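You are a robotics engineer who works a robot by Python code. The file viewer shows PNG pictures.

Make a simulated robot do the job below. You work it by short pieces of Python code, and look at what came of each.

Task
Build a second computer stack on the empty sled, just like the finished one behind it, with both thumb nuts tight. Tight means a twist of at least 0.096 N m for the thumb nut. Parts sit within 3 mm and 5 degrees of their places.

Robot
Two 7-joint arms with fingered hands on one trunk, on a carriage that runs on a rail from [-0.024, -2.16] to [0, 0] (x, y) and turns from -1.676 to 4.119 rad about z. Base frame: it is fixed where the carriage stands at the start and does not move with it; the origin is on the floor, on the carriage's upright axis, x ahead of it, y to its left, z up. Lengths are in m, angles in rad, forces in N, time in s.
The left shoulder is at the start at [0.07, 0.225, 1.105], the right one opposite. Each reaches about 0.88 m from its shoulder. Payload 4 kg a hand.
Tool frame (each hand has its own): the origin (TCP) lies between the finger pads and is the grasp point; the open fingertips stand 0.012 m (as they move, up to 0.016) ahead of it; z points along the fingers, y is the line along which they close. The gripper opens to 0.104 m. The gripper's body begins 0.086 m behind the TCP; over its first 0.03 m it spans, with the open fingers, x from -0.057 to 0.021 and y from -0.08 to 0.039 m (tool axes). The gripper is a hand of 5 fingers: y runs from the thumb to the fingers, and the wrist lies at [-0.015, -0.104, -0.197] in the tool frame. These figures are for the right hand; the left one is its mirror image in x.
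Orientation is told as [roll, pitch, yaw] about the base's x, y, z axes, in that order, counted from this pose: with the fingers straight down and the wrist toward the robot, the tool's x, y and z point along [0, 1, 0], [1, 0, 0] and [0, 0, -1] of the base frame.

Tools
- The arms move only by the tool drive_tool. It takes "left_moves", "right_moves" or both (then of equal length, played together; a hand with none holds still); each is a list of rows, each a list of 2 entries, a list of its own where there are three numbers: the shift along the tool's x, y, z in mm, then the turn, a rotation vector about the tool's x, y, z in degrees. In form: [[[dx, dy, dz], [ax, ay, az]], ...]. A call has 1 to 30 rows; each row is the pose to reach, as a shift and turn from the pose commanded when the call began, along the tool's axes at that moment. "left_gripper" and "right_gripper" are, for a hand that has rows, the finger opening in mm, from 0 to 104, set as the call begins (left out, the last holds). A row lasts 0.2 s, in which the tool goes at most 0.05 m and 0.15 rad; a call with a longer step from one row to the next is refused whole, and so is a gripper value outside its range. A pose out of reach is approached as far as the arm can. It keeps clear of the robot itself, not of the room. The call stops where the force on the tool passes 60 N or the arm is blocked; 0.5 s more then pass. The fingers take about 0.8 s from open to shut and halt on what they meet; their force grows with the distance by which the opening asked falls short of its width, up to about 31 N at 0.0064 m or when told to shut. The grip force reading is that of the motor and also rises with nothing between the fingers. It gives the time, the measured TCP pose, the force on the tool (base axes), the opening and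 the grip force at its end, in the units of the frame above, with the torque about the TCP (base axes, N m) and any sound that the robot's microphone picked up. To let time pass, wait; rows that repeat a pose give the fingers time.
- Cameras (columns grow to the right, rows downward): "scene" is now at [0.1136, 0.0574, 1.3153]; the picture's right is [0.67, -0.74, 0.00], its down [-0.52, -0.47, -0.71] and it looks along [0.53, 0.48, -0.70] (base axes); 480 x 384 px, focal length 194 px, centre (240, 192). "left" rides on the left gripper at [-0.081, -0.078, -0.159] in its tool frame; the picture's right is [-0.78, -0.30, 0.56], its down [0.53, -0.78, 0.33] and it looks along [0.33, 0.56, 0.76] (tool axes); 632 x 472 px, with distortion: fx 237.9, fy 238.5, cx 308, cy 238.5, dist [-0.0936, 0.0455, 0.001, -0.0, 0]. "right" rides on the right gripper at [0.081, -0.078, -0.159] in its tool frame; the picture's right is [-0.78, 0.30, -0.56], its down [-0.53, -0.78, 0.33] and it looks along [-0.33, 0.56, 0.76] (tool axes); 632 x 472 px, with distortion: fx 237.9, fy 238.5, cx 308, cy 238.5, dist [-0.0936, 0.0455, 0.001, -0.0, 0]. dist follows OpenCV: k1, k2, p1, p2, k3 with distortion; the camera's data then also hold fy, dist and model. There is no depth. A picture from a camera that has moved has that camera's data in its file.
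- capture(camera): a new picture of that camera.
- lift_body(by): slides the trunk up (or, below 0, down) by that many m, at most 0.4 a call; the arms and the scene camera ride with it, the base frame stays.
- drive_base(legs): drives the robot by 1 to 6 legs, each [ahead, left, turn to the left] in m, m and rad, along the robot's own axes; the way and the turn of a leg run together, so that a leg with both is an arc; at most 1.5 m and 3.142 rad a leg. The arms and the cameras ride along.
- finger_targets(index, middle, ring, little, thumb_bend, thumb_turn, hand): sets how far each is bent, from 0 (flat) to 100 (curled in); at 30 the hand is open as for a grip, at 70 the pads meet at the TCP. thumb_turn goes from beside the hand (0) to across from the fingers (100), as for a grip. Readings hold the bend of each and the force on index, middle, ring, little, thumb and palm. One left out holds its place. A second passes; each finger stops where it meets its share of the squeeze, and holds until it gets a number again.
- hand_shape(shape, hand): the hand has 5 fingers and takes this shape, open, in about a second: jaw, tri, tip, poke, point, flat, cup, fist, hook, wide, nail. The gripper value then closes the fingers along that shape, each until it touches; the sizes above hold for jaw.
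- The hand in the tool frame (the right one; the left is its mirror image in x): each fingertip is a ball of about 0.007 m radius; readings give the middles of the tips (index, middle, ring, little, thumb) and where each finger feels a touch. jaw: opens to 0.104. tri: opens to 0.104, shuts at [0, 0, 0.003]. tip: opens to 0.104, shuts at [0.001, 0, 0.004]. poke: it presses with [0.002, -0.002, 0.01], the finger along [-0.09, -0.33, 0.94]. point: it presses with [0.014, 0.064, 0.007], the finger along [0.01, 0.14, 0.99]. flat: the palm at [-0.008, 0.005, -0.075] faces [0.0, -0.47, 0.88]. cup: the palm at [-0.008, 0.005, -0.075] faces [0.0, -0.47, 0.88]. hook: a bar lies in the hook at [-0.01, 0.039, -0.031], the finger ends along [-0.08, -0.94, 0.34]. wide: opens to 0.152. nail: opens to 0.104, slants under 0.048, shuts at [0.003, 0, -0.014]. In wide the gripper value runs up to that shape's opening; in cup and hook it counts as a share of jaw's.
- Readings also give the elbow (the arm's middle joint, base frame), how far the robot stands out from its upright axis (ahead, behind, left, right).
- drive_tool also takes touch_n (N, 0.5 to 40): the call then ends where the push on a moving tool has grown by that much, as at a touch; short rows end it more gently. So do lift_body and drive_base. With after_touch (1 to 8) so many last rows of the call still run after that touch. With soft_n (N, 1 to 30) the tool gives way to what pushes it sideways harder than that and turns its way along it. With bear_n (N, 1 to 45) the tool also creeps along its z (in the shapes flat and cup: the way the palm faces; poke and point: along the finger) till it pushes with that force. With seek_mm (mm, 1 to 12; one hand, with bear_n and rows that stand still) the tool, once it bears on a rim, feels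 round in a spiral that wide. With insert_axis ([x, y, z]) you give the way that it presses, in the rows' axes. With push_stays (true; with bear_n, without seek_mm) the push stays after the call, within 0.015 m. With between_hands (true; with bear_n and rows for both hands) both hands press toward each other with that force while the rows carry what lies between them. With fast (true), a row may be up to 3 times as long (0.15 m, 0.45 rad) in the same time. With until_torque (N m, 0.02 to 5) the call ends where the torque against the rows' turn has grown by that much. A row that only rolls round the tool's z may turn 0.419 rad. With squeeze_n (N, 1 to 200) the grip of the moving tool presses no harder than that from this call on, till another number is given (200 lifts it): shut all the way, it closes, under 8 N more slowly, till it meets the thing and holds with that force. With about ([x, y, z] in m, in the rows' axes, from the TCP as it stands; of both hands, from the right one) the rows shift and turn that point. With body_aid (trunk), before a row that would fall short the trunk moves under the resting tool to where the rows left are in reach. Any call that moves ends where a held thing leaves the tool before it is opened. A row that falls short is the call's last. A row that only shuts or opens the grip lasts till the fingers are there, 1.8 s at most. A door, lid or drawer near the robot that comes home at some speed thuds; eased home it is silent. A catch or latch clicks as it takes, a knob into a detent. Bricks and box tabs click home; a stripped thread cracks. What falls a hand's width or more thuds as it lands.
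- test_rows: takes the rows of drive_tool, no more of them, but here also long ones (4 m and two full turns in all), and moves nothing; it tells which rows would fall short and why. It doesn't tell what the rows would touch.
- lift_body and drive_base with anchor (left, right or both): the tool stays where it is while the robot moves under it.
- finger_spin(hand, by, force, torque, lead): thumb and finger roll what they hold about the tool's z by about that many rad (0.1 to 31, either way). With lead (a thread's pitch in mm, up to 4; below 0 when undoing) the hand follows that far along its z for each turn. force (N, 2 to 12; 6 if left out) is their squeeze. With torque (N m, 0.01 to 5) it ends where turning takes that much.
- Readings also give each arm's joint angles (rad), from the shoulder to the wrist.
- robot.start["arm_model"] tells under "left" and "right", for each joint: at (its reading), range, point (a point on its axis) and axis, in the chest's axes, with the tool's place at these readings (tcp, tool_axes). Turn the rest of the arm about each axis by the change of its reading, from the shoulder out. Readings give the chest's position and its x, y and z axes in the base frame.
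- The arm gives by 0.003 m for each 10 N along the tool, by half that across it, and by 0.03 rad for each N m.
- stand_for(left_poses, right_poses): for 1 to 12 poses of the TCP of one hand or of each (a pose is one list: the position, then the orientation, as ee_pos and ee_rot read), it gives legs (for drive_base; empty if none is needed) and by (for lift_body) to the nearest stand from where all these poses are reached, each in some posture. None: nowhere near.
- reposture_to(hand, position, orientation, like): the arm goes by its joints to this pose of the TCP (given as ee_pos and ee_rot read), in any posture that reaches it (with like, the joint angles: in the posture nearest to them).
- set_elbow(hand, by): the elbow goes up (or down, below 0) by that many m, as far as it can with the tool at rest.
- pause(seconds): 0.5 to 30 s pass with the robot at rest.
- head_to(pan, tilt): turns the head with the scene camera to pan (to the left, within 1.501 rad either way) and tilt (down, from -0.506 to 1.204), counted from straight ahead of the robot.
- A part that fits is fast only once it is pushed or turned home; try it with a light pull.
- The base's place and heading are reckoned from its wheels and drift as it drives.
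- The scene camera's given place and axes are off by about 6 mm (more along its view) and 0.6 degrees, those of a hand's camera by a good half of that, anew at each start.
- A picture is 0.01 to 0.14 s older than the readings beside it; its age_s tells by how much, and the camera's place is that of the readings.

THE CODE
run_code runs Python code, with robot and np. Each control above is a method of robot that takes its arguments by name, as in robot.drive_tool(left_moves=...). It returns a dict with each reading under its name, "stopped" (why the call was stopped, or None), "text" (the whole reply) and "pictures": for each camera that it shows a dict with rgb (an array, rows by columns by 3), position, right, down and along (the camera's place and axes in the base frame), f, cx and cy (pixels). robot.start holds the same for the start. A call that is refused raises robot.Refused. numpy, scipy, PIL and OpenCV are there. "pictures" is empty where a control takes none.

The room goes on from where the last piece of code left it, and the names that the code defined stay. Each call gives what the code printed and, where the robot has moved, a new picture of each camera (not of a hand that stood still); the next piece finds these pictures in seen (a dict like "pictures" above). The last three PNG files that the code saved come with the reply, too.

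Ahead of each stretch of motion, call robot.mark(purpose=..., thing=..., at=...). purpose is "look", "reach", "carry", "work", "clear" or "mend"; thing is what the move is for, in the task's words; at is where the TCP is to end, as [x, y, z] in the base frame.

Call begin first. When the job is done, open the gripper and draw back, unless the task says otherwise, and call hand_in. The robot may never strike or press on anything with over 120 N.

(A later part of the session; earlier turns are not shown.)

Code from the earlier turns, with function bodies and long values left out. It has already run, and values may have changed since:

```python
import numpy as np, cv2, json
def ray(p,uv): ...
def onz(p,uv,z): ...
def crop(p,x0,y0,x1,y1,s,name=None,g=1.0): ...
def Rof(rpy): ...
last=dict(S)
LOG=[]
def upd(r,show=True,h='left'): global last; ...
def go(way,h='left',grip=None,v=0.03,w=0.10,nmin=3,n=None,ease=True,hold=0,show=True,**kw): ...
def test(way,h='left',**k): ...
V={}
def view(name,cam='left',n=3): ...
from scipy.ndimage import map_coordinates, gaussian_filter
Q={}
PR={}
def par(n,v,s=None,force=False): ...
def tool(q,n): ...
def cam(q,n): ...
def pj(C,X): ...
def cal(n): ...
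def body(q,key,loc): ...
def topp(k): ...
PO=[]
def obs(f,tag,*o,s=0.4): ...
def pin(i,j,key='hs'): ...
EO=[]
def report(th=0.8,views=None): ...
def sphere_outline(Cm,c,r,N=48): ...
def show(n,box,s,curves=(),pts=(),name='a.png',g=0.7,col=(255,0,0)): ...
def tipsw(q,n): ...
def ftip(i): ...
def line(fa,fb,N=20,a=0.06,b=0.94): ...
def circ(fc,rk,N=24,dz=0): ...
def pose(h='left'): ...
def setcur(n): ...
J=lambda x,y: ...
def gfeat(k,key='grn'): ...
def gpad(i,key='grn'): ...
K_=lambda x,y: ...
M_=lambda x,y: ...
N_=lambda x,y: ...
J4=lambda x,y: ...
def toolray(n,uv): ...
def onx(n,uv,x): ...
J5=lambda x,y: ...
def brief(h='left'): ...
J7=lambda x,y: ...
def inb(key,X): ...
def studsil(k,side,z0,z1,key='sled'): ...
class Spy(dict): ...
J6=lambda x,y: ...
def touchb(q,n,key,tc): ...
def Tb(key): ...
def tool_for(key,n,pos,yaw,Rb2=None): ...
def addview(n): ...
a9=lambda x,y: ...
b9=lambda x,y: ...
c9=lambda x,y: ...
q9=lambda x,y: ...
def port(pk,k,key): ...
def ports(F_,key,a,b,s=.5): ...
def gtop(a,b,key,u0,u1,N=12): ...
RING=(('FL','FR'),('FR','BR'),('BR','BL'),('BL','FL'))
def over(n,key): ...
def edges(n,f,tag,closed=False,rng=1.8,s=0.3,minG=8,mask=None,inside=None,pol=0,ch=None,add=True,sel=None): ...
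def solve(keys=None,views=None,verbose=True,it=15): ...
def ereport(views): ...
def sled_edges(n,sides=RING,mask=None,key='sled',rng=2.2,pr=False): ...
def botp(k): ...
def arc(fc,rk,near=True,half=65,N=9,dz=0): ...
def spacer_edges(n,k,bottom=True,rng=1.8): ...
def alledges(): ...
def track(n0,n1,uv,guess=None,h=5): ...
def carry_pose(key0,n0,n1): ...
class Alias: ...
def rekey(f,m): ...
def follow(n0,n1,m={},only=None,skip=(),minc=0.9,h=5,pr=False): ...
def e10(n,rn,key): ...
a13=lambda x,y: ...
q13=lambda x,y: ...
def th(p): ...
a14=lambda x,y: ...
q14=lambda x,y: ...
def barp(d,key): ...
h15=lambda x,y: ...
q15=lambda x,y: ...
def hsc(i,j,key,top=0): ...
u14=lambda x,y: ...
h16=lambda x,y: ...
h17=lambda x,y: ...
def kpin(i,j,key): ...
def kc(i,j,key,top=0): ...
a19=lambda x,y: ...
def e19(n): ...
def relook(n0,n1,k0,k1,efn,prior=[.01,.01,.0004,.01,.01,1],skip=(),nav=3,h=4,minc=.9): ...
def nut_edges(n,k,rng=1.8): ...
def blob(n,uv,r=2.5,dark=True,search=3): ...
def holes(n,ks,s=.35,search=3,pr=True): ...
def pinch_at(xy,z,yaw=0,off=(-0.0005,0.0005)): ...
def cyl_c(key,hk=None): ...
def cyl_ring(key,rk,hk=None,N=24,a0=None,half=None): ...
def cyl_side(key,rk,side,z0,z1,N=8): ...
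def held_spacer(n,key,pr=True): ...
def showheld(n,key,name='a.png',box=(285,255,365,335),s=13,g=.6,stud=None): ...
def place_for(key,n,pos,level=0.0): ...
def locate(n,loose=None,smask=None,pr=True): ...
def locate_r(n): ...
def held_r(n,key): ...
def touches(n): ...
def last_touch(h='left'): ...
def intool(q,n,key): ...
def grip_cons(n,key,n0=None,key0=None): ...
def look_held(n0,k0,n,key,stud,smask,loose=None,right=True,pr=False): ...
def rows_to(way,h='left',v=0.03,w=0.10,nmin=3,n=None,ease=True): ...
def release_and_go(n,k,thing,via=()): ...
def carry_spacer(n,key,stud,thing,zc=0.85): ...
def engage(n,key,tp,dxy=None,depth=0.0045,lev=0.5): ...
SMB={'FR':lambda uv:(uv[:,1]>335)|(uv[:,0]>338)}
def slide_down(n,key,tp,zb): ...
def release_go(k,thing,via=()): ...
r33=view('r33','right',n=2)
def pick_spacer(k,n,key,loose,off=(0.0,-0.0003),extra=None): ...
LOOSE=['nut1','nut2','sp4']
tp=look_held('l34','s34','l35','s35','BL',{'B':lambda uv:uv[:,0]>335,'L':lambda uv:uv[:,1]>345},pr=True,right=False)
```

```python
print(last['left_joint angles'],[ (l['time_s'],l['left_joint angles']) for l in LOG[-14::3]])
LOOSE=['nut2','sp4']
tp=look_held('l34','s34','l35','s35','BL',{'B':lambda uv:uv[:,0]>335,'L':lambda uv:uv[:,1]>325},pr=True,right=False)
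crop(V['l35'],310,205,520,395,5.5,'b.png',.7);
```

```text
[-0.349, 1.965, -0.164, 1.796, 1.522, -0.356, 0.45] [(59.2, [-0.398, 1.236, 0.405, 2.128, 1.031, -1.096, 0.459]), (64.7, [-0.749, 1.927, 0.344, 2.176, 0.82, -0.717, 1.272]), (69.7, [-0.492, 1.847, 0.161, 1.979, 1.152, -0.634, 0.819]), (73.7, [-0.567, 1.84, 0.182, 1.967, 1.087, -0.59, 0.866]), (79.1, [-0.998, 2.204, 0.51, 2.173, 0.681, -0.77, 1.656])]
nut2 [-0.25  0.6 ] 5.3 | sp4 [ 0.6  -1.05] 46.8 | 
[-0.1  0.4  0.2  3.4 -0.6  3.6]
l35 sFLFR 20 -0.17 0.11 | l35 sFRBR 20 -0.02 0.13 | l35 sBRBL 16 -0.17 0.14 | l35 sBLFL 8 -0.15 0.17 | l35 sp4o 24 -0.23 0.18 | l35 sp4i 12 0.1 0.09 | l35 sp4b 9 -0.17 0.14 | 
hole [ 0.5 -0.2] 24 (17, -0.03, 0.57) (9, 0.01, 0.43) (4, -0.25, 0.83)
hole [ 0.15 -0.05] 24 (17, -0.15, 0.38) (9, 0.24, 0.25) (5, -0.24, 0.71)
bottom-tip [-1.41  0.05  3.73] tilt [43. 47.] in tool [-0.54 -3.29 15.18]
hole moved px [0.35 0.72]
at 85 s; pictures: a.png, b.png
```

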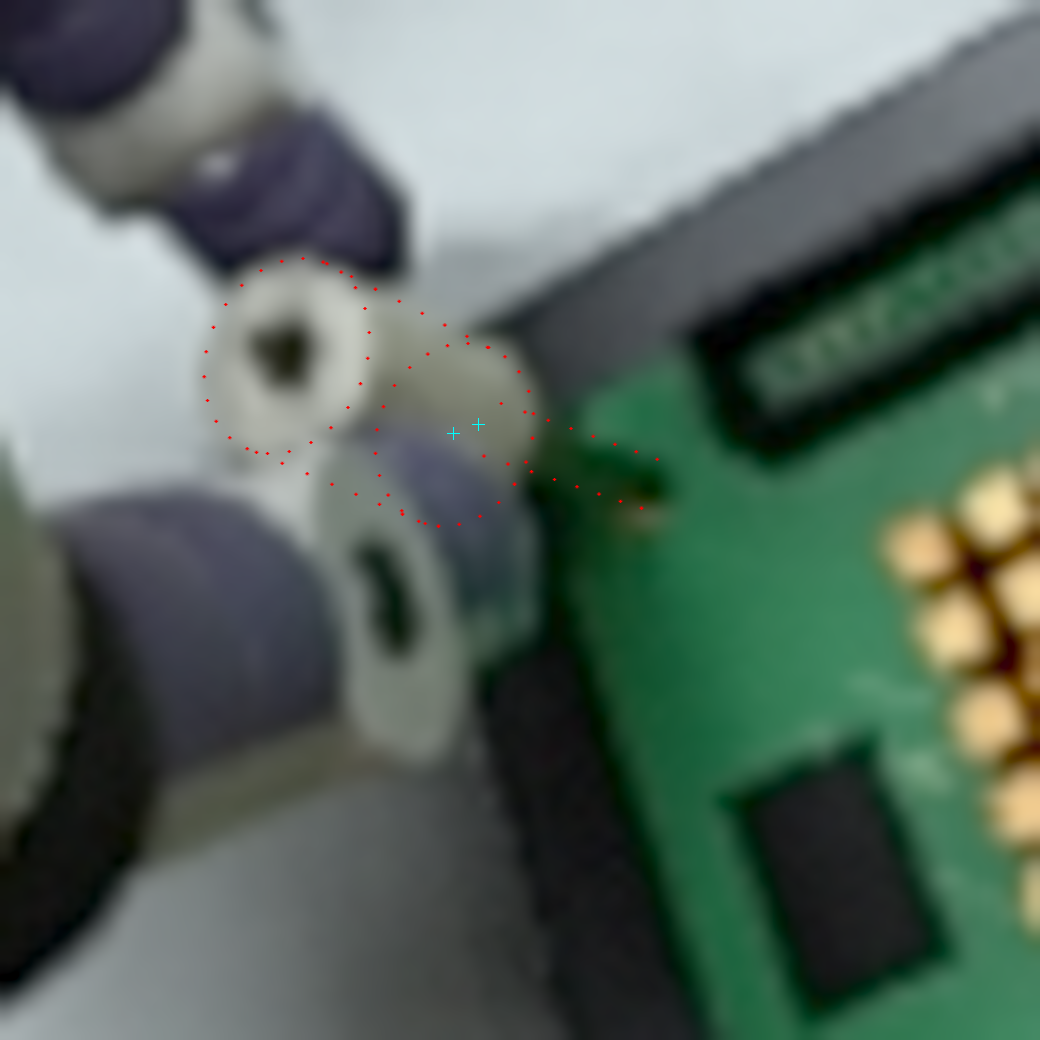

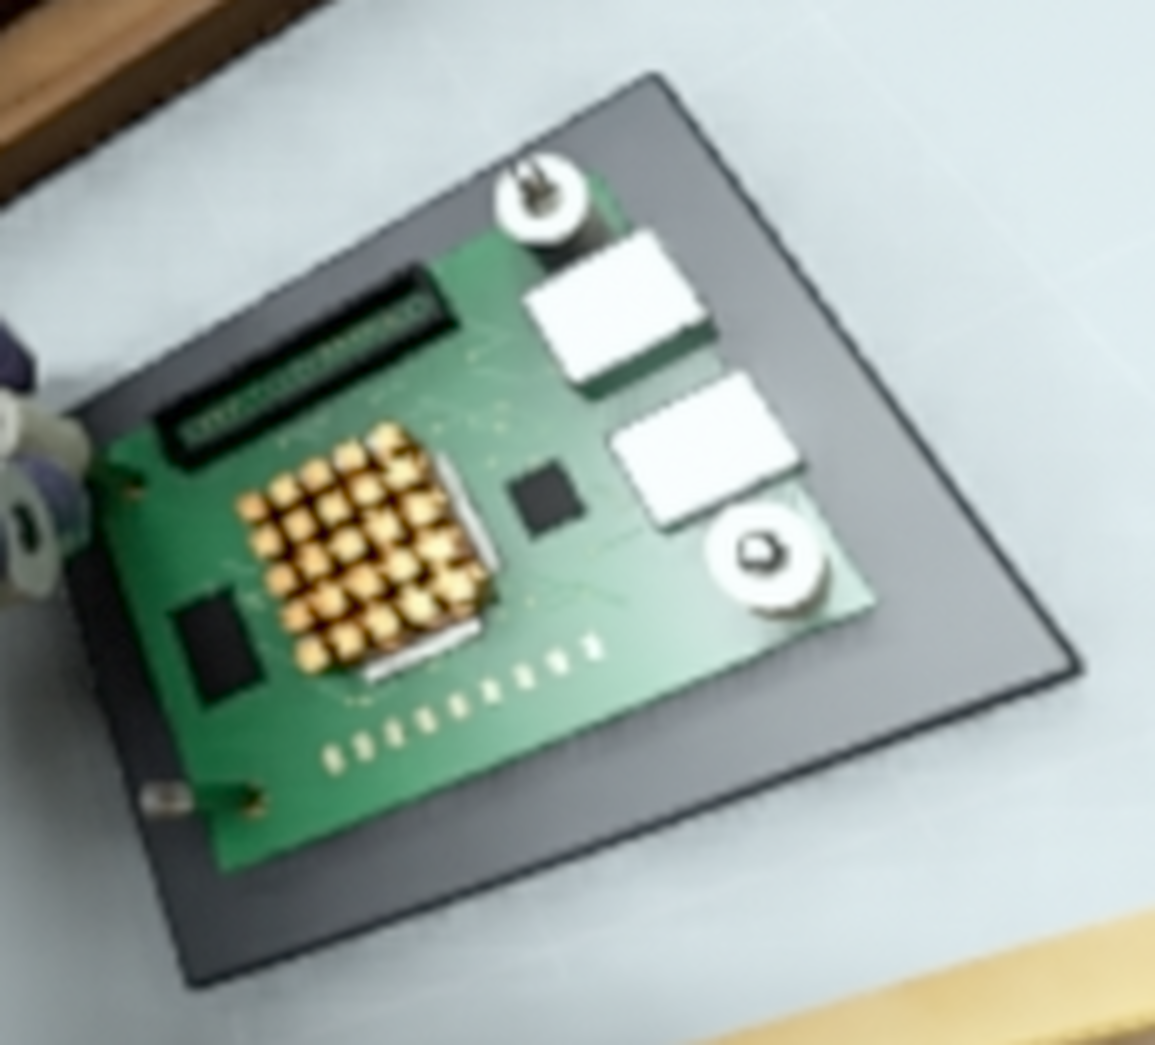

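```python
engage('l35','s35',tp,(0.0011,-0.0001),lev=0.5)
SML={'B':lambda uv:uv[:,0]>335,'L':lambda uv:uv[:,1]>325}
tp=look_held('l35','s35','l36','s36','BL',SML,right=False)
```

```text
t 85.9 stopped None
   ee_pos [0.511, 0.4994, 0.8499];   ee_rot [-0.006, -0.038, -0.003];   contact_force [-0.9, -0.3, 0.3];   torque [-0.02, 0.03, -0.03];   finger_gap 0.0043;   grip_force 4.2;   finger forces [3.8, 0.0, 0.1, 0.0, 4.3, 0.0];   elbow [0.1301, 0.5475, 1.2153];
   extra {'left_touch': [[-0.0014, 0.0032, 0.0043], None, None, None, [-0.0004, -0.0079, 0.003]], "left joints allow a turn about the tool's z of": [0.0, 0.0]}
   tips [[-0.0008, 0.0082, 0.005], [0.0076, -0.004, -0.0548]] [-0.0005, -0.0138, 0.0028] touch [[-0.0014, 0.0032, 0.0043], None, None, None, [-0.0004, -0.0079, 0.003]]
bottom-tip [-0.08 -0.34 -4.35] tilt [23. 32.] in tool [-0.44 -3.41 15.3 ]
hole moved px [0.14 0.05]
at 86 s; pictures: scene, left, a.png
```

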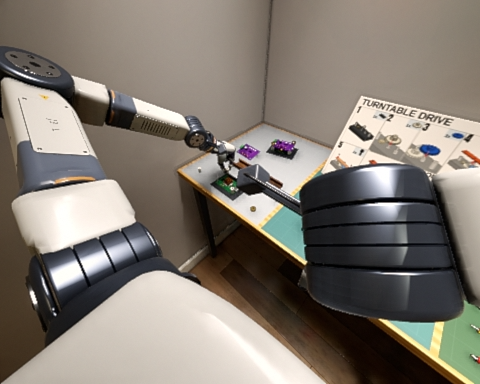

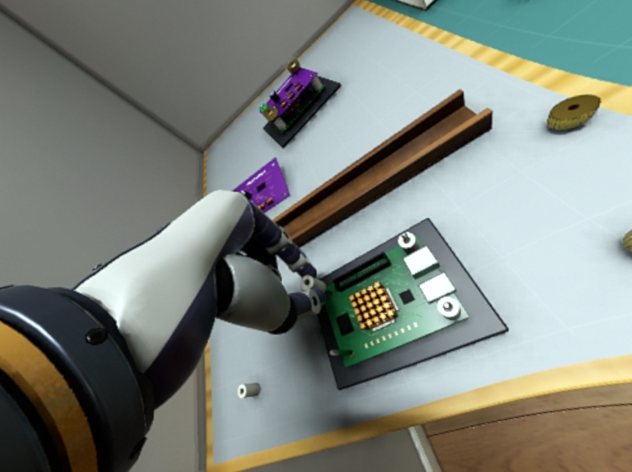

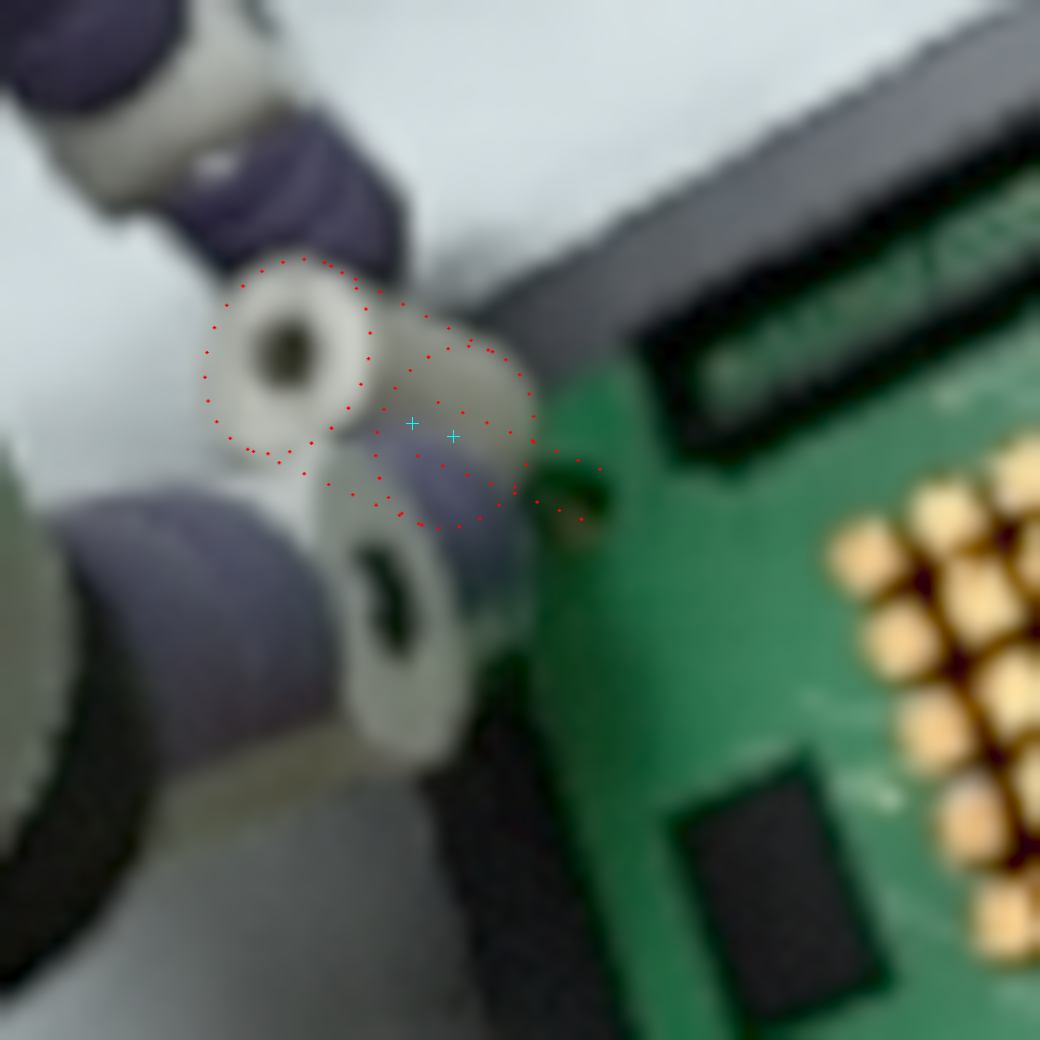

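```python
slide_down('l36','s36',tp,0.8195)
A_=[];b_=[]
for n,uv in(('l0',(130,90)),('l2',(60,186)),('l36',(130,75)),('l9',(110,90)),('l23',(80,110))):
    im=V[n]['f32'].mean(2);u,v=uv;col=gaussian_filter(im,1)[v-25:v+26,u];vv=v-25+col.argmin()
    o,d=ray(cal(n),(u,vv));nn=np.array([-d[1],d[0]]);nn/=np.linalg.norm(nn);A_.append(nn);b_.append(nn@o[:2]);print(n,vv,end=' ')
X,res=np.linalg.lstsq(np.array(A_),np.array(b_),rcond=None)[:2];print('corner',X,np.array(A_)@X-b_)
print(onz(cal('l36'),(212,440),0.80),onz(cal('l36'),(204,300),0.80),last['stands out'])
```

```text
t 87.2 stopped None
   ee_pos [0.5117, 0.5007, 0.8347];   ee_rot [-0.006, -0.038, -0.003];   contact_force [-0.8, -0.4, -0.2];   torque [-0.02, -0.03, 0.01];   finger_gap 0.0043;   grip_force 3.9;   finger forces [3.8, 0.0, 0.0, 0.1, 4.3, 0.1];   elbow [0.1336, 0.547, 1.2041];
   extra {'left_touch': [[-0.0013, 0.0034, 0.0044], None, None, None, [-0.0007, -0.0079, 0.0034]], "left joints allow a turn about the tool's z of": [0.0, 0.0]}
l0 85 l2 185 l36 100 l9 91 l23 126 corner [1.0086 0.708 ] [-0.0006 -0.0005  0.0017 -0.0014  0.0007]
[0.4322 0.6933 0.8   ] [0.5996 0.7003 0.8   ] [0.551, 0.228, 0.613, 2.382]
at 87 s; pictures: scene, left
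```

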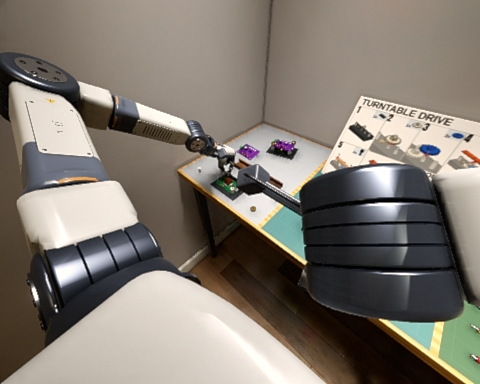

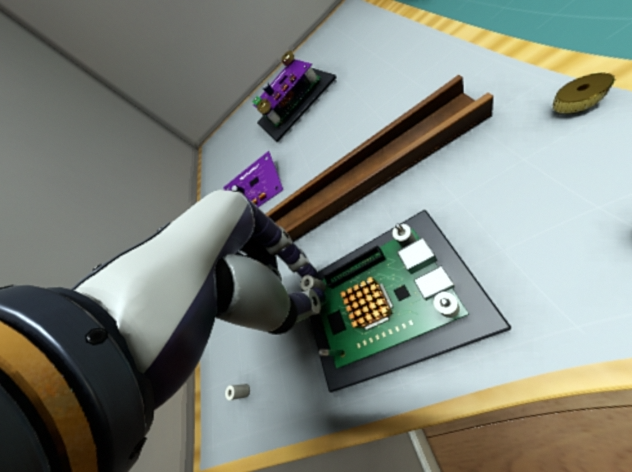

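```python
YAW=0.15
def pinch_at(xy,z,yaw=None,off=(0.0,-0.0003)):
    R=Rof((0,0,YAW if yaw is None else yaw));return np.array([xy[0],xy[1],z])-R@np.array([off[0],off[1],0]),R
t,R=pose();test([((t[0],t[1],0.866),None),((0.478,0.585,0.862),(0,0,0.12)),pinch_at(Q['sp4'],0.836),pinch_at(Q['sp4'],0.816)])
release_go('sp4','fourth spacer',via=[((0.478,0.585,0.862),(0,0,0.12))]);print(last['left_joint angles'],last['stands out'])
l37=view('l37',n=3);addview('l37')
holes('l37',['sp4']);solve(['v_l37'],['l37'],verbose=False)
print(spacer_edges('l37','sp4'));sled_edges('l37',pr=True)
solve(['v_l37','sp4']);print(setcur('l37'));ereport(['l37'])
show('l37',(260,220,380,340),8,[circ(topp('sp4'),'spr')(Q,'l37')],[tipsw(Q,'l37')],'a.png',.7);
```

```text
every row is in reach
left fingertips at the last pose, as now bent (base frame): [[0.469, 0.619, 0.811], [0.455, 0.626, 0.871], [0.451, 0.642, 0.878], [0.449, 0.654, 0.884], [0.447, 0.616, 0.813]]
t 90.3 stopped None
   ee_pos [0.4612, 0.6184, 0.8361];   ee_rot [-0.005, -0.003, 0.153];   contact_force [0.6, -0.5, 0.5];   torque [0.0, 0.01, 0.03];   finger_gap 0.0245;   grip_force 0.1;   finger forces [0.1, 0.0, 0.0, 0.1, 0.1, 0.0];   elbow [0.083, 0.5593, 1.1875];
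   extra {"left joints allow a turn about the tool's z of": [1.92, 0.0]}
   tips [[-0.0016, 0.0197, 0.0037], [0.0092, -0.0039, -0.0486]] [0.0003, -0.0209, 0.0023] touch None
[0.07, 1.833, -0.613, 1.588, 1.878, -0.396, -0.012] [0.507, 0.228, 0.684, 2.382]
sp4 [-0.5 -0.2] 34.2 | 
((24, 0.08, 0.28), (12, -0.26, 0.2), (9, -0.16, 0.13))
l37 FL FR 0 (13, 0.58, 0.54)
l37 FR BR 1 (4, -0.8, 0.92)
l37 BR BL 1 (20, -0.37, 0.33)
l37 BL FL 1 (20, 0.45, 0.1)
v_l37 [-0.2 -0.8  0.1  1.3  1.2  2.2] +- [0.1 0.1 0.2 1.  1.7 0.6]
sp4 [461.7 619.1] +- [0. 0.]
rms 0.89 472
(array([0.4611, 0.6174, 0.8361]), array([-0.0037, -0.003 ,  0.1534]))
l37 sp4o 24 -0.08 0.14 | l37 sp4i 12 0.07 0.21 | l37 sp4b 9 -0.2 0.19 | l37 sFLFR 13 -0.28 0.49 | l37 sFRBR 4 -0.19 0.98 | l37 sBRBL 20 -0.15 0.32 | l37 sBLFL 20 -0.05 0.1 |
at 90 s; pictures: scene, left, a.png
```

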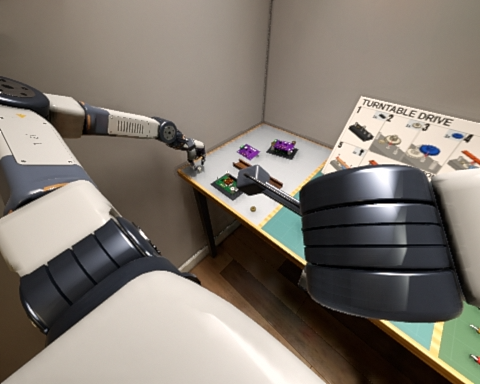

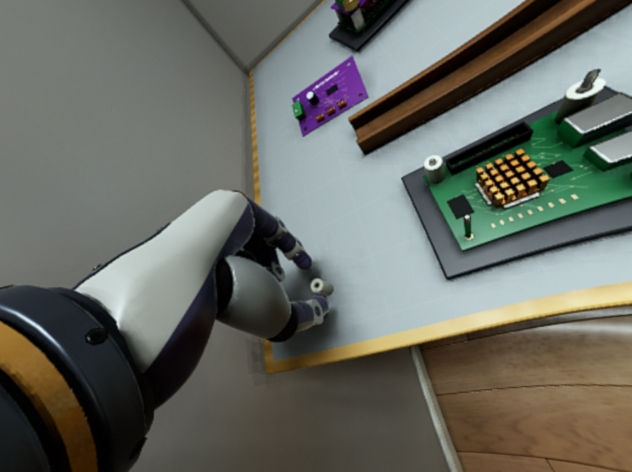

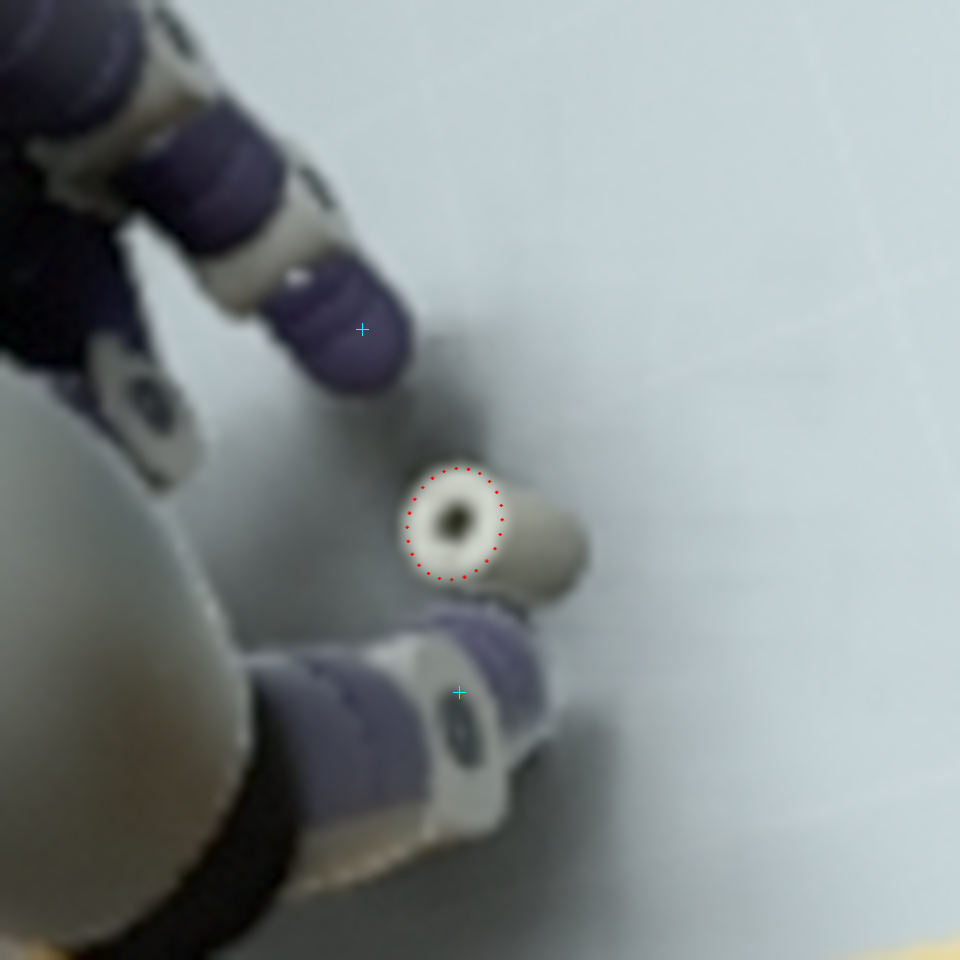

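```python
EO[:]=[o for o in EO if not(o[0]=='l37' and o[6] in('sFRBR',))]
ex=lambda n:(sled_edges(n,RING[2:],mask=lambda uv:uv[:,0]<560),sled_edges(n,RING[:1],mask=lambda uv:uv[:,0]<560))
def pick_spacer4():
    global holes
    pick_spacer('sp4','l38','s38',[],extra=ex)
_solve=solve
def solve(keys=None,views=None,verbose=True,it=15):
    try: return _solve(keys,views,verbose,it)
    except ValueError as e:
        if 'at least one array' in str(e): return
        raise
pick_spacer4()
assert last['left_finger forces'][0]>1.5
carry_spacer('l38','s38','FL','fourth spacer',zc=0.848)
view('l39',n=3);addview('l39')
for k in('nut1','nut2'): print(pj(cam(Q,'l39'),topp(k)(Q,'l39')))
```

```text
sp4 [-0.7   0.65] 21.1 | 
spacer in tool [ 0.2  -0.73 -4.94]
t 92.9 stopped None
   ee_pos [0.4618, 0.62, 0.8168];   ee_rot [0.002, -0.001, 0.152];   contact_force [-0.4, -0.1, -0.3];   torque [0.02, 0.01, -0.03];   finger_gap 0.0081;   grip_force 2.6;   finger forces [3.6, 0.1, 0.0, 0.0, 3.5, 0.1];   elbow [0.0855, 0.5601, 1.1725];
   extra {'left_mean force': [-0.17, 0.1, -0.22], 'left_touch': [[0.001, 0.006, 0.0043], None, None, None, [0.0024, -0.0066, 0.0028]], 'right_mean force': [0.19, -0.28, -0.22], "left joints allow a turn about the tool's z of": [0.0, 0.0]}
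   tips [[-0.0004, 0.0114, 0.004], [0.0099, -0.0035, -0.051]] [-0.0001, -0.0116, 0.0029] touch [[0.001, 0.006, 0.0043], None, None, None, [0.0024, -0.0066, 0.0028]]
hole [ 0.15 -0.35] 19 (24, 0.19, 0.36) (8, -0.04, 0.63) (6, -0.05, 0.16)
s38 [461.3 620.2 800.8 -20.7  73.1   0. ] +- [ 0.2  0.2  0.3 10.2 11.6  0. ]
rms 0.94 42
t 96.2 stopped None
   ee_pos [0.4582, 0.5025, 0.8626];   ee_rot [0.007, -0.048, 0.152];   contact_force [0.3, -0.7, 0.9];   torque [0.02, 0.01, 0.04];   finger_gap 0.0076;   grip_force 3.1;   finger forces [2.5, 0.1, 0.1, 0.0, 2.4, 0.0];   elbow [0.2033, 0.4481, 1.3365];
   extra {'left_touch': [[0.0011, 0.0062, 0.0038], None, None, None, [0.0017, -0.0064, 0.0032]], "left joints allow a turn about the tool's z of": [0.175, -0.175]}
   tips [[-0.0004, 0.0114, 0.004], [0.0087, -0.0036, -0.0525]] [-0.0001, -0.0116, 0.0029] touch [[0.0011, 0.0062, 0.0038], None, None, None, [0.0017, -0.0064, 0.0032]]
[[600.849  211.9217]]
[[567.6368  94.1556]]
at 96 s; pictures: scene, left
```

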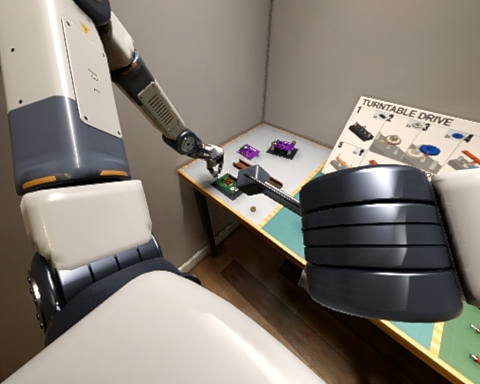

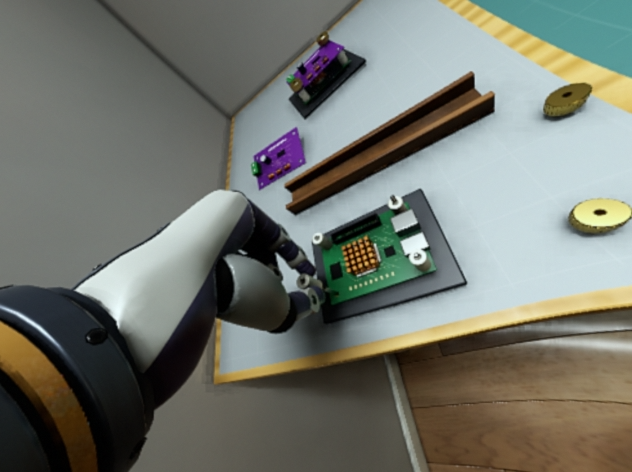

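```python
LOOSE=['nut1','nut2']
SMF={'B':lambda uv:(uv[:,0]>330)&((uv[:,0]<385)|(uv[:,0]>406)),'L':lambda uv:(uv[:,1]>312)|((uv[:,1]<266)&(uv[:,1]>249))}
tp=look_held('l38','s38','l39','s39','FL',SMF,pr=True,right=False);print(last['left_joint angles'])
```

```text
nut1 [-1.4  0. ] 9.3 | nut2 [-1.1   0.05] 5.4 | 
[-0.2  0.2 -0.6 -3.8  1.2 -0.6]
l39 sFLFR 19 -0.07 0.24 | l39 sFRBR 20 -0.12 0.07 | l39 sBRBL 13 -0.07 0.09 | l39 sBLFL 6 -0.19 0.22 | 
hole [0.05 0.2 ] 18 (14, -0.03, 0.33) (7, -0.13, 0.2) (5, -0.32, 0.7)
hole [0.1  0.05] 18 (13, 0.07, 0.22) (7, 0.2, 0.15) (5, 0.12, 0.7)
bottom-tip [-0.15  2.62  2.92] tilt [ 0. 34.] in tool [ 1.65 -1.1  14.3 ]
hole moved px [-0.35  0.35]
[-0.459, 2.47, -0.562, 2.002, 2.253, 0.258, 0.19]
at 96 s; pictures: a.png
```

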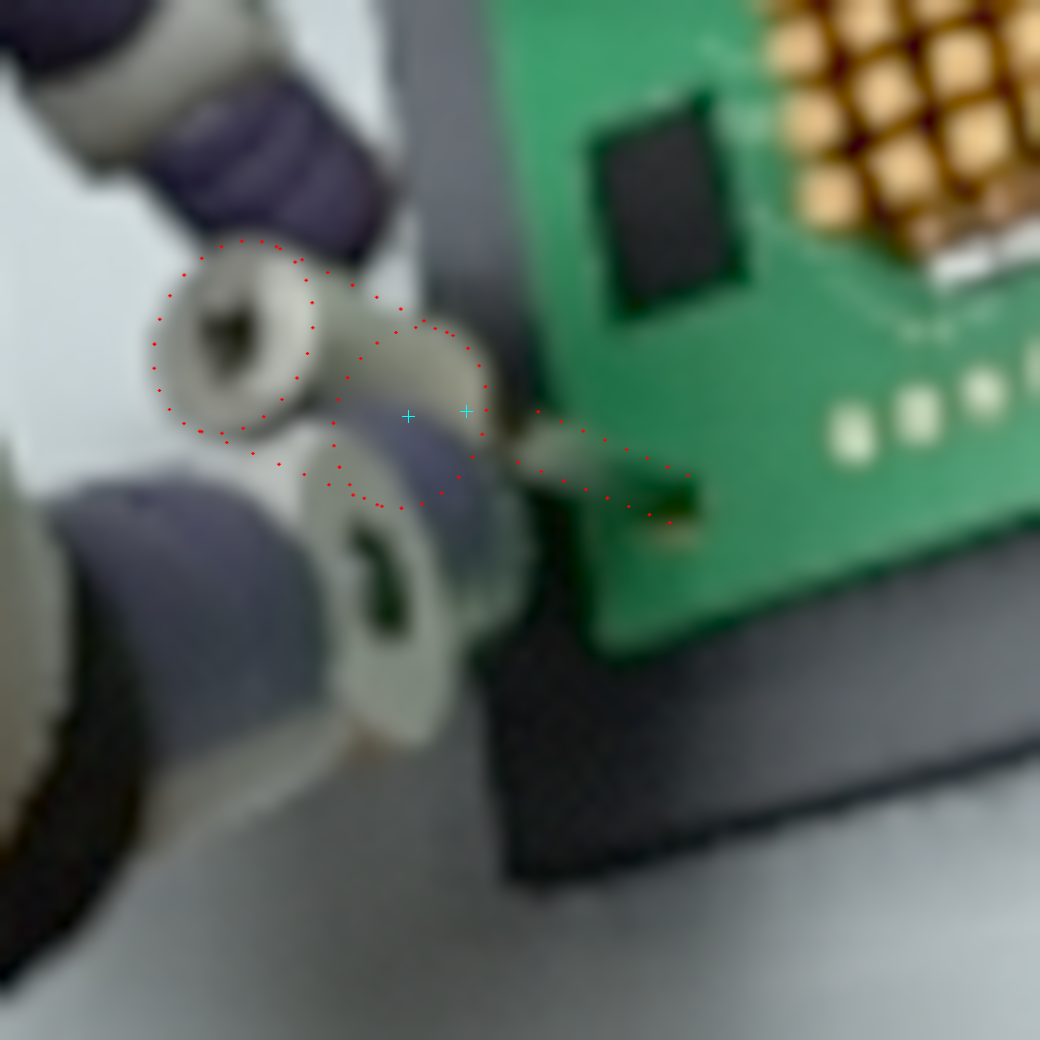

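```python
setcur('l39');b=Q['s39'][:3]
go([place_for('s39','l39',b+[0,-0.0022,-0.0008],0.3)],n=2)
tp=look_held('l39','s39','l40','s40','FL',SMF,pr=True,right=False);print(last['left_joint angles'])
```

```text
t 97.0 stopped None
   ee_pos [0.4566, 0.4994, 0.8615];   ee_rot [0.005, -0.059, 0.154];   contact_force [-0.1, -0.1, 0.2];   torque [-0.01, 0.01, -0.02];   finger_gap 0.0076;   grip_force 3.3;   finger forces [2.3, 0.0, 0.0, 0.1, 2.3, 0.0];   elbow [0.1958, 0.4484, 1.3339];
   extra {'left_touch': [[0.0008, 0.0058, 0.0049], None, None, None, [0.0005, -0.0056, 0.0028]], "left joints allow a turn about the tool's z of": [3.316, -0.175]}
nut1 [0.15 1.05] 10.0 | nut2 [-0.05  0.85] 5.6 | 
[ 0.8  0.4  0.2 -2.5  1.4 -1.6]
l40 sFLFR 18 -0.12 0.34 | l40 sFRBR 20 -0.08 0.07 | l40 sBRBL 12 -0.12 0.11 | l40 sBLFL 4 -0.06 0.16 | 
hole [0.7 0.2] 19 (13, 0.38, 0.37) (6, 0.87, 0.16) (4, 0.73, 0.04)
hole [0.2 0.2] 19 (14, 0.09, 0.25) (6, 0.13, 0.15) (5, 0.28, 0.21)
bottom-tip [-0.31 -0.19  2.03] tilt [-10.   8.] in tool [ 0.96 -1.11 14.33]
hole moved px [0.62 0.23]
[-0.45, 2.452, -0.559, 2.012, 2.321, 0.269, 0.106]
at 97 s; pictures: scene, a.png
```

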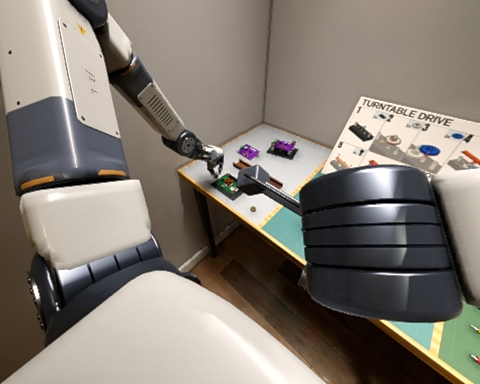

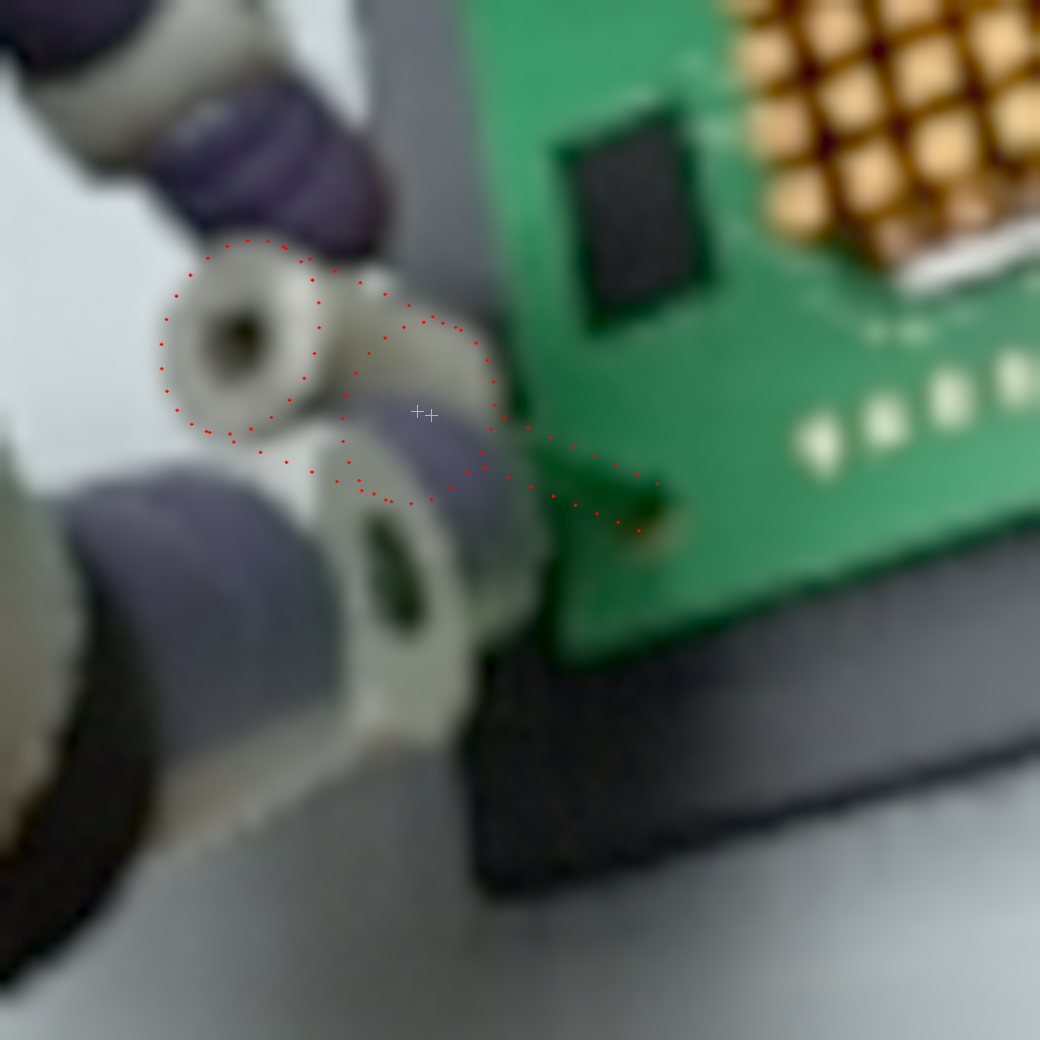

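```python
engage('l40','s40',tp,(0.0001,0.0002),lev=0.0)
tp=look_held('l40','s40','l41','s41','FL',SMF,right=False);print(last['left_joint angles'])
```

```text
t 98.4 stopped None
   ee_pos [0.457, 0.4988, 0.8542];   ee_rot [0.004, -0.06, 0.152];   contact_force [1.3, -1.4, 0.3];   torque [-0.01, 0.01, 0.0];   finger_gap 0.0077;   grip_force 3.0;   finger forces [2.3, 0.1, 0.0, 0.0, 2.4, 0.0];   elbow [0.2026, 0.4465, 1.3316];
   extra {'left_touch': [[0.0012, 0.0059, 0.0043], None, None, None, [0.003, -0.0055, 0.0024]], "left joints allow a turn about the tool's z of": [3.316, -0.175]}
   tips [[-0.0004, 0.0114, 0.004], [0.0087, -0.0036, -0.0525]] [-0.0001, -0.0123, 0.0025] touch [[0.0012, 0.0059, 0.0043], None, None, None, [0.003, -0.0055, 0.0024]]
bottom-tip [-0.18 -0.16 -4.59] tilt [14. -2.] in tool [ 2.   -0.64 14.46]
hole moved px [-0.68 -0.  ]
[-0.476, 2.452, -0.553, 2.012, 2.33, 0.291, 0.103]
at 98 s; pictures: scene, left, a.png
```

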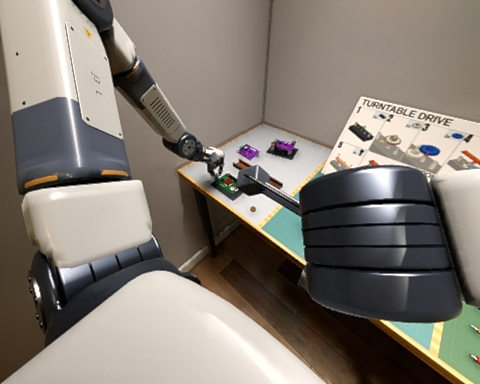

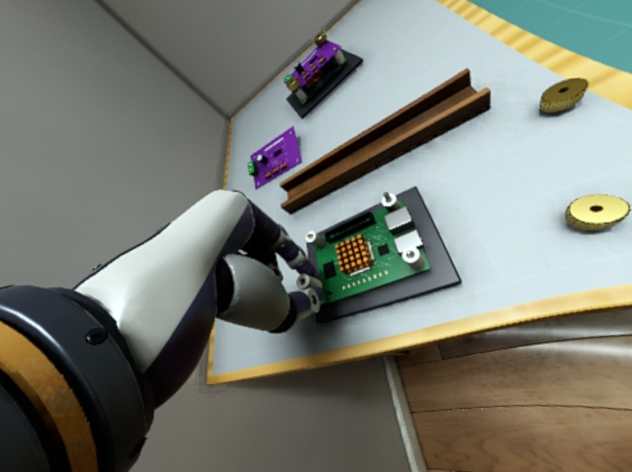

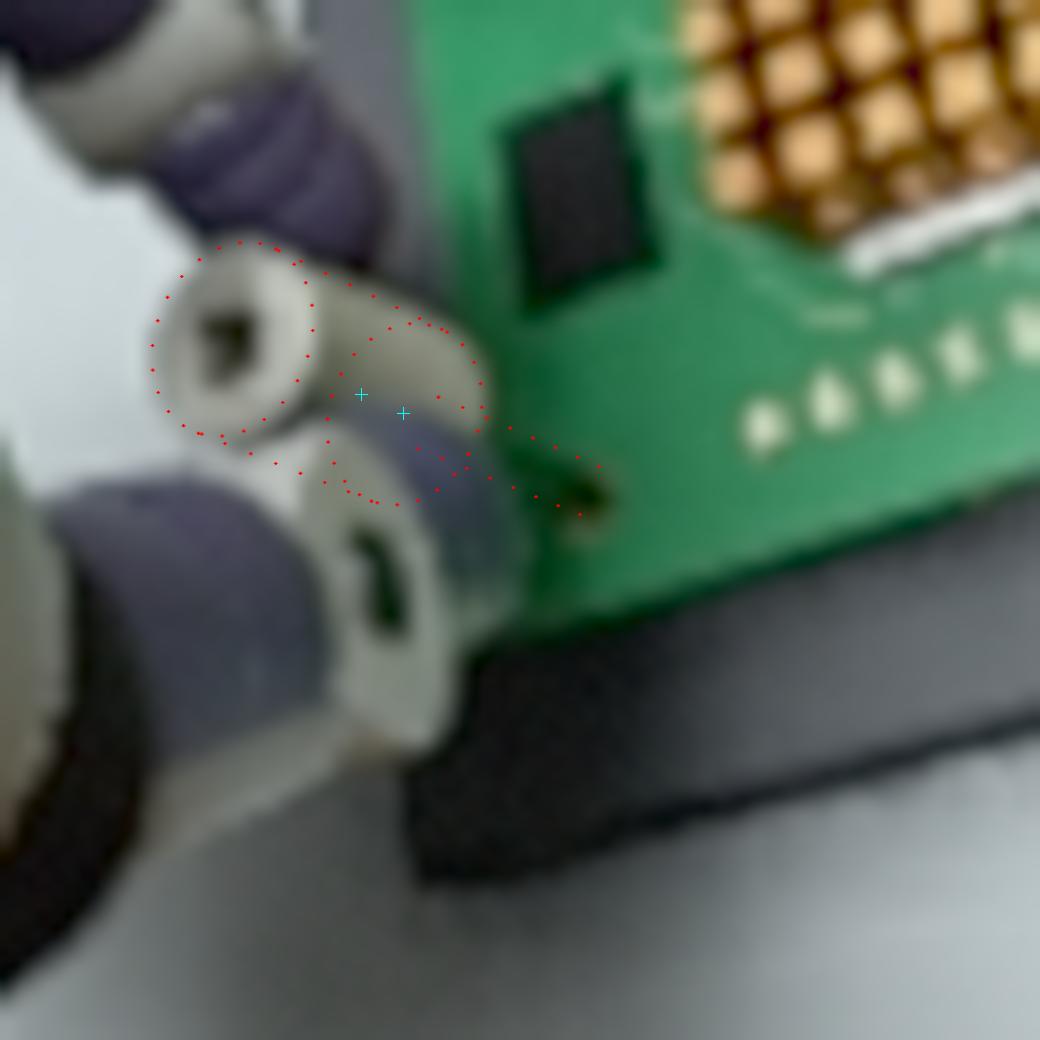

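```python
slide_down('l41','s41',tp,0.820)
l42=view('l42',n=4);addview('l42');locate('l42',smask=SMF)
crop(V['l37'],280,45,380,145,11,'a.png',.6);crop(l42,235,105,315,185,13,'b.png',.6)
rr=view('r42','right',n=4);addview('r42');crop(rr,70,0,160,40,12,'c.png',.7);
```

```text
t 99.7 stopped None
   ee_pos [0.4574, 0.4999, 0.8351];   ee_rot [0.004, -0.06, 0.152];   contact_force [1.5, -0.4, 0.3];   torque [-0.02, 0.03, -0.02];   finger_gap 0.0076;   grip_force 3.2;   finger forces [2.1, 0.0, 0.0, 0.0, 2.3, 0.0];   elbow [0.2159, 0.4552, 1.322];
   extra {'left_touch': [[0.0018, 0.0062, 0.0041], None, None, None, [0.0021, -0.0057, 0.0027]], "left joints allow a turn about the tool's z of": [0.175, -0.175]}
nut1 [-1.    1.05] 5.5 | nut2 [-0.9  0.5] 3.3 | 
[ 0.2  0.   0.6 -0.9  2.1 -0.9]
l42 sFLFR 17 -0.11 0.4 | l42 sFRBR 20 -0.06 0.09 | l42 sBRBL 8 -0.09 0.11 |
at 100 s; pictures: scene, left, a.png, b.png, c.png
```

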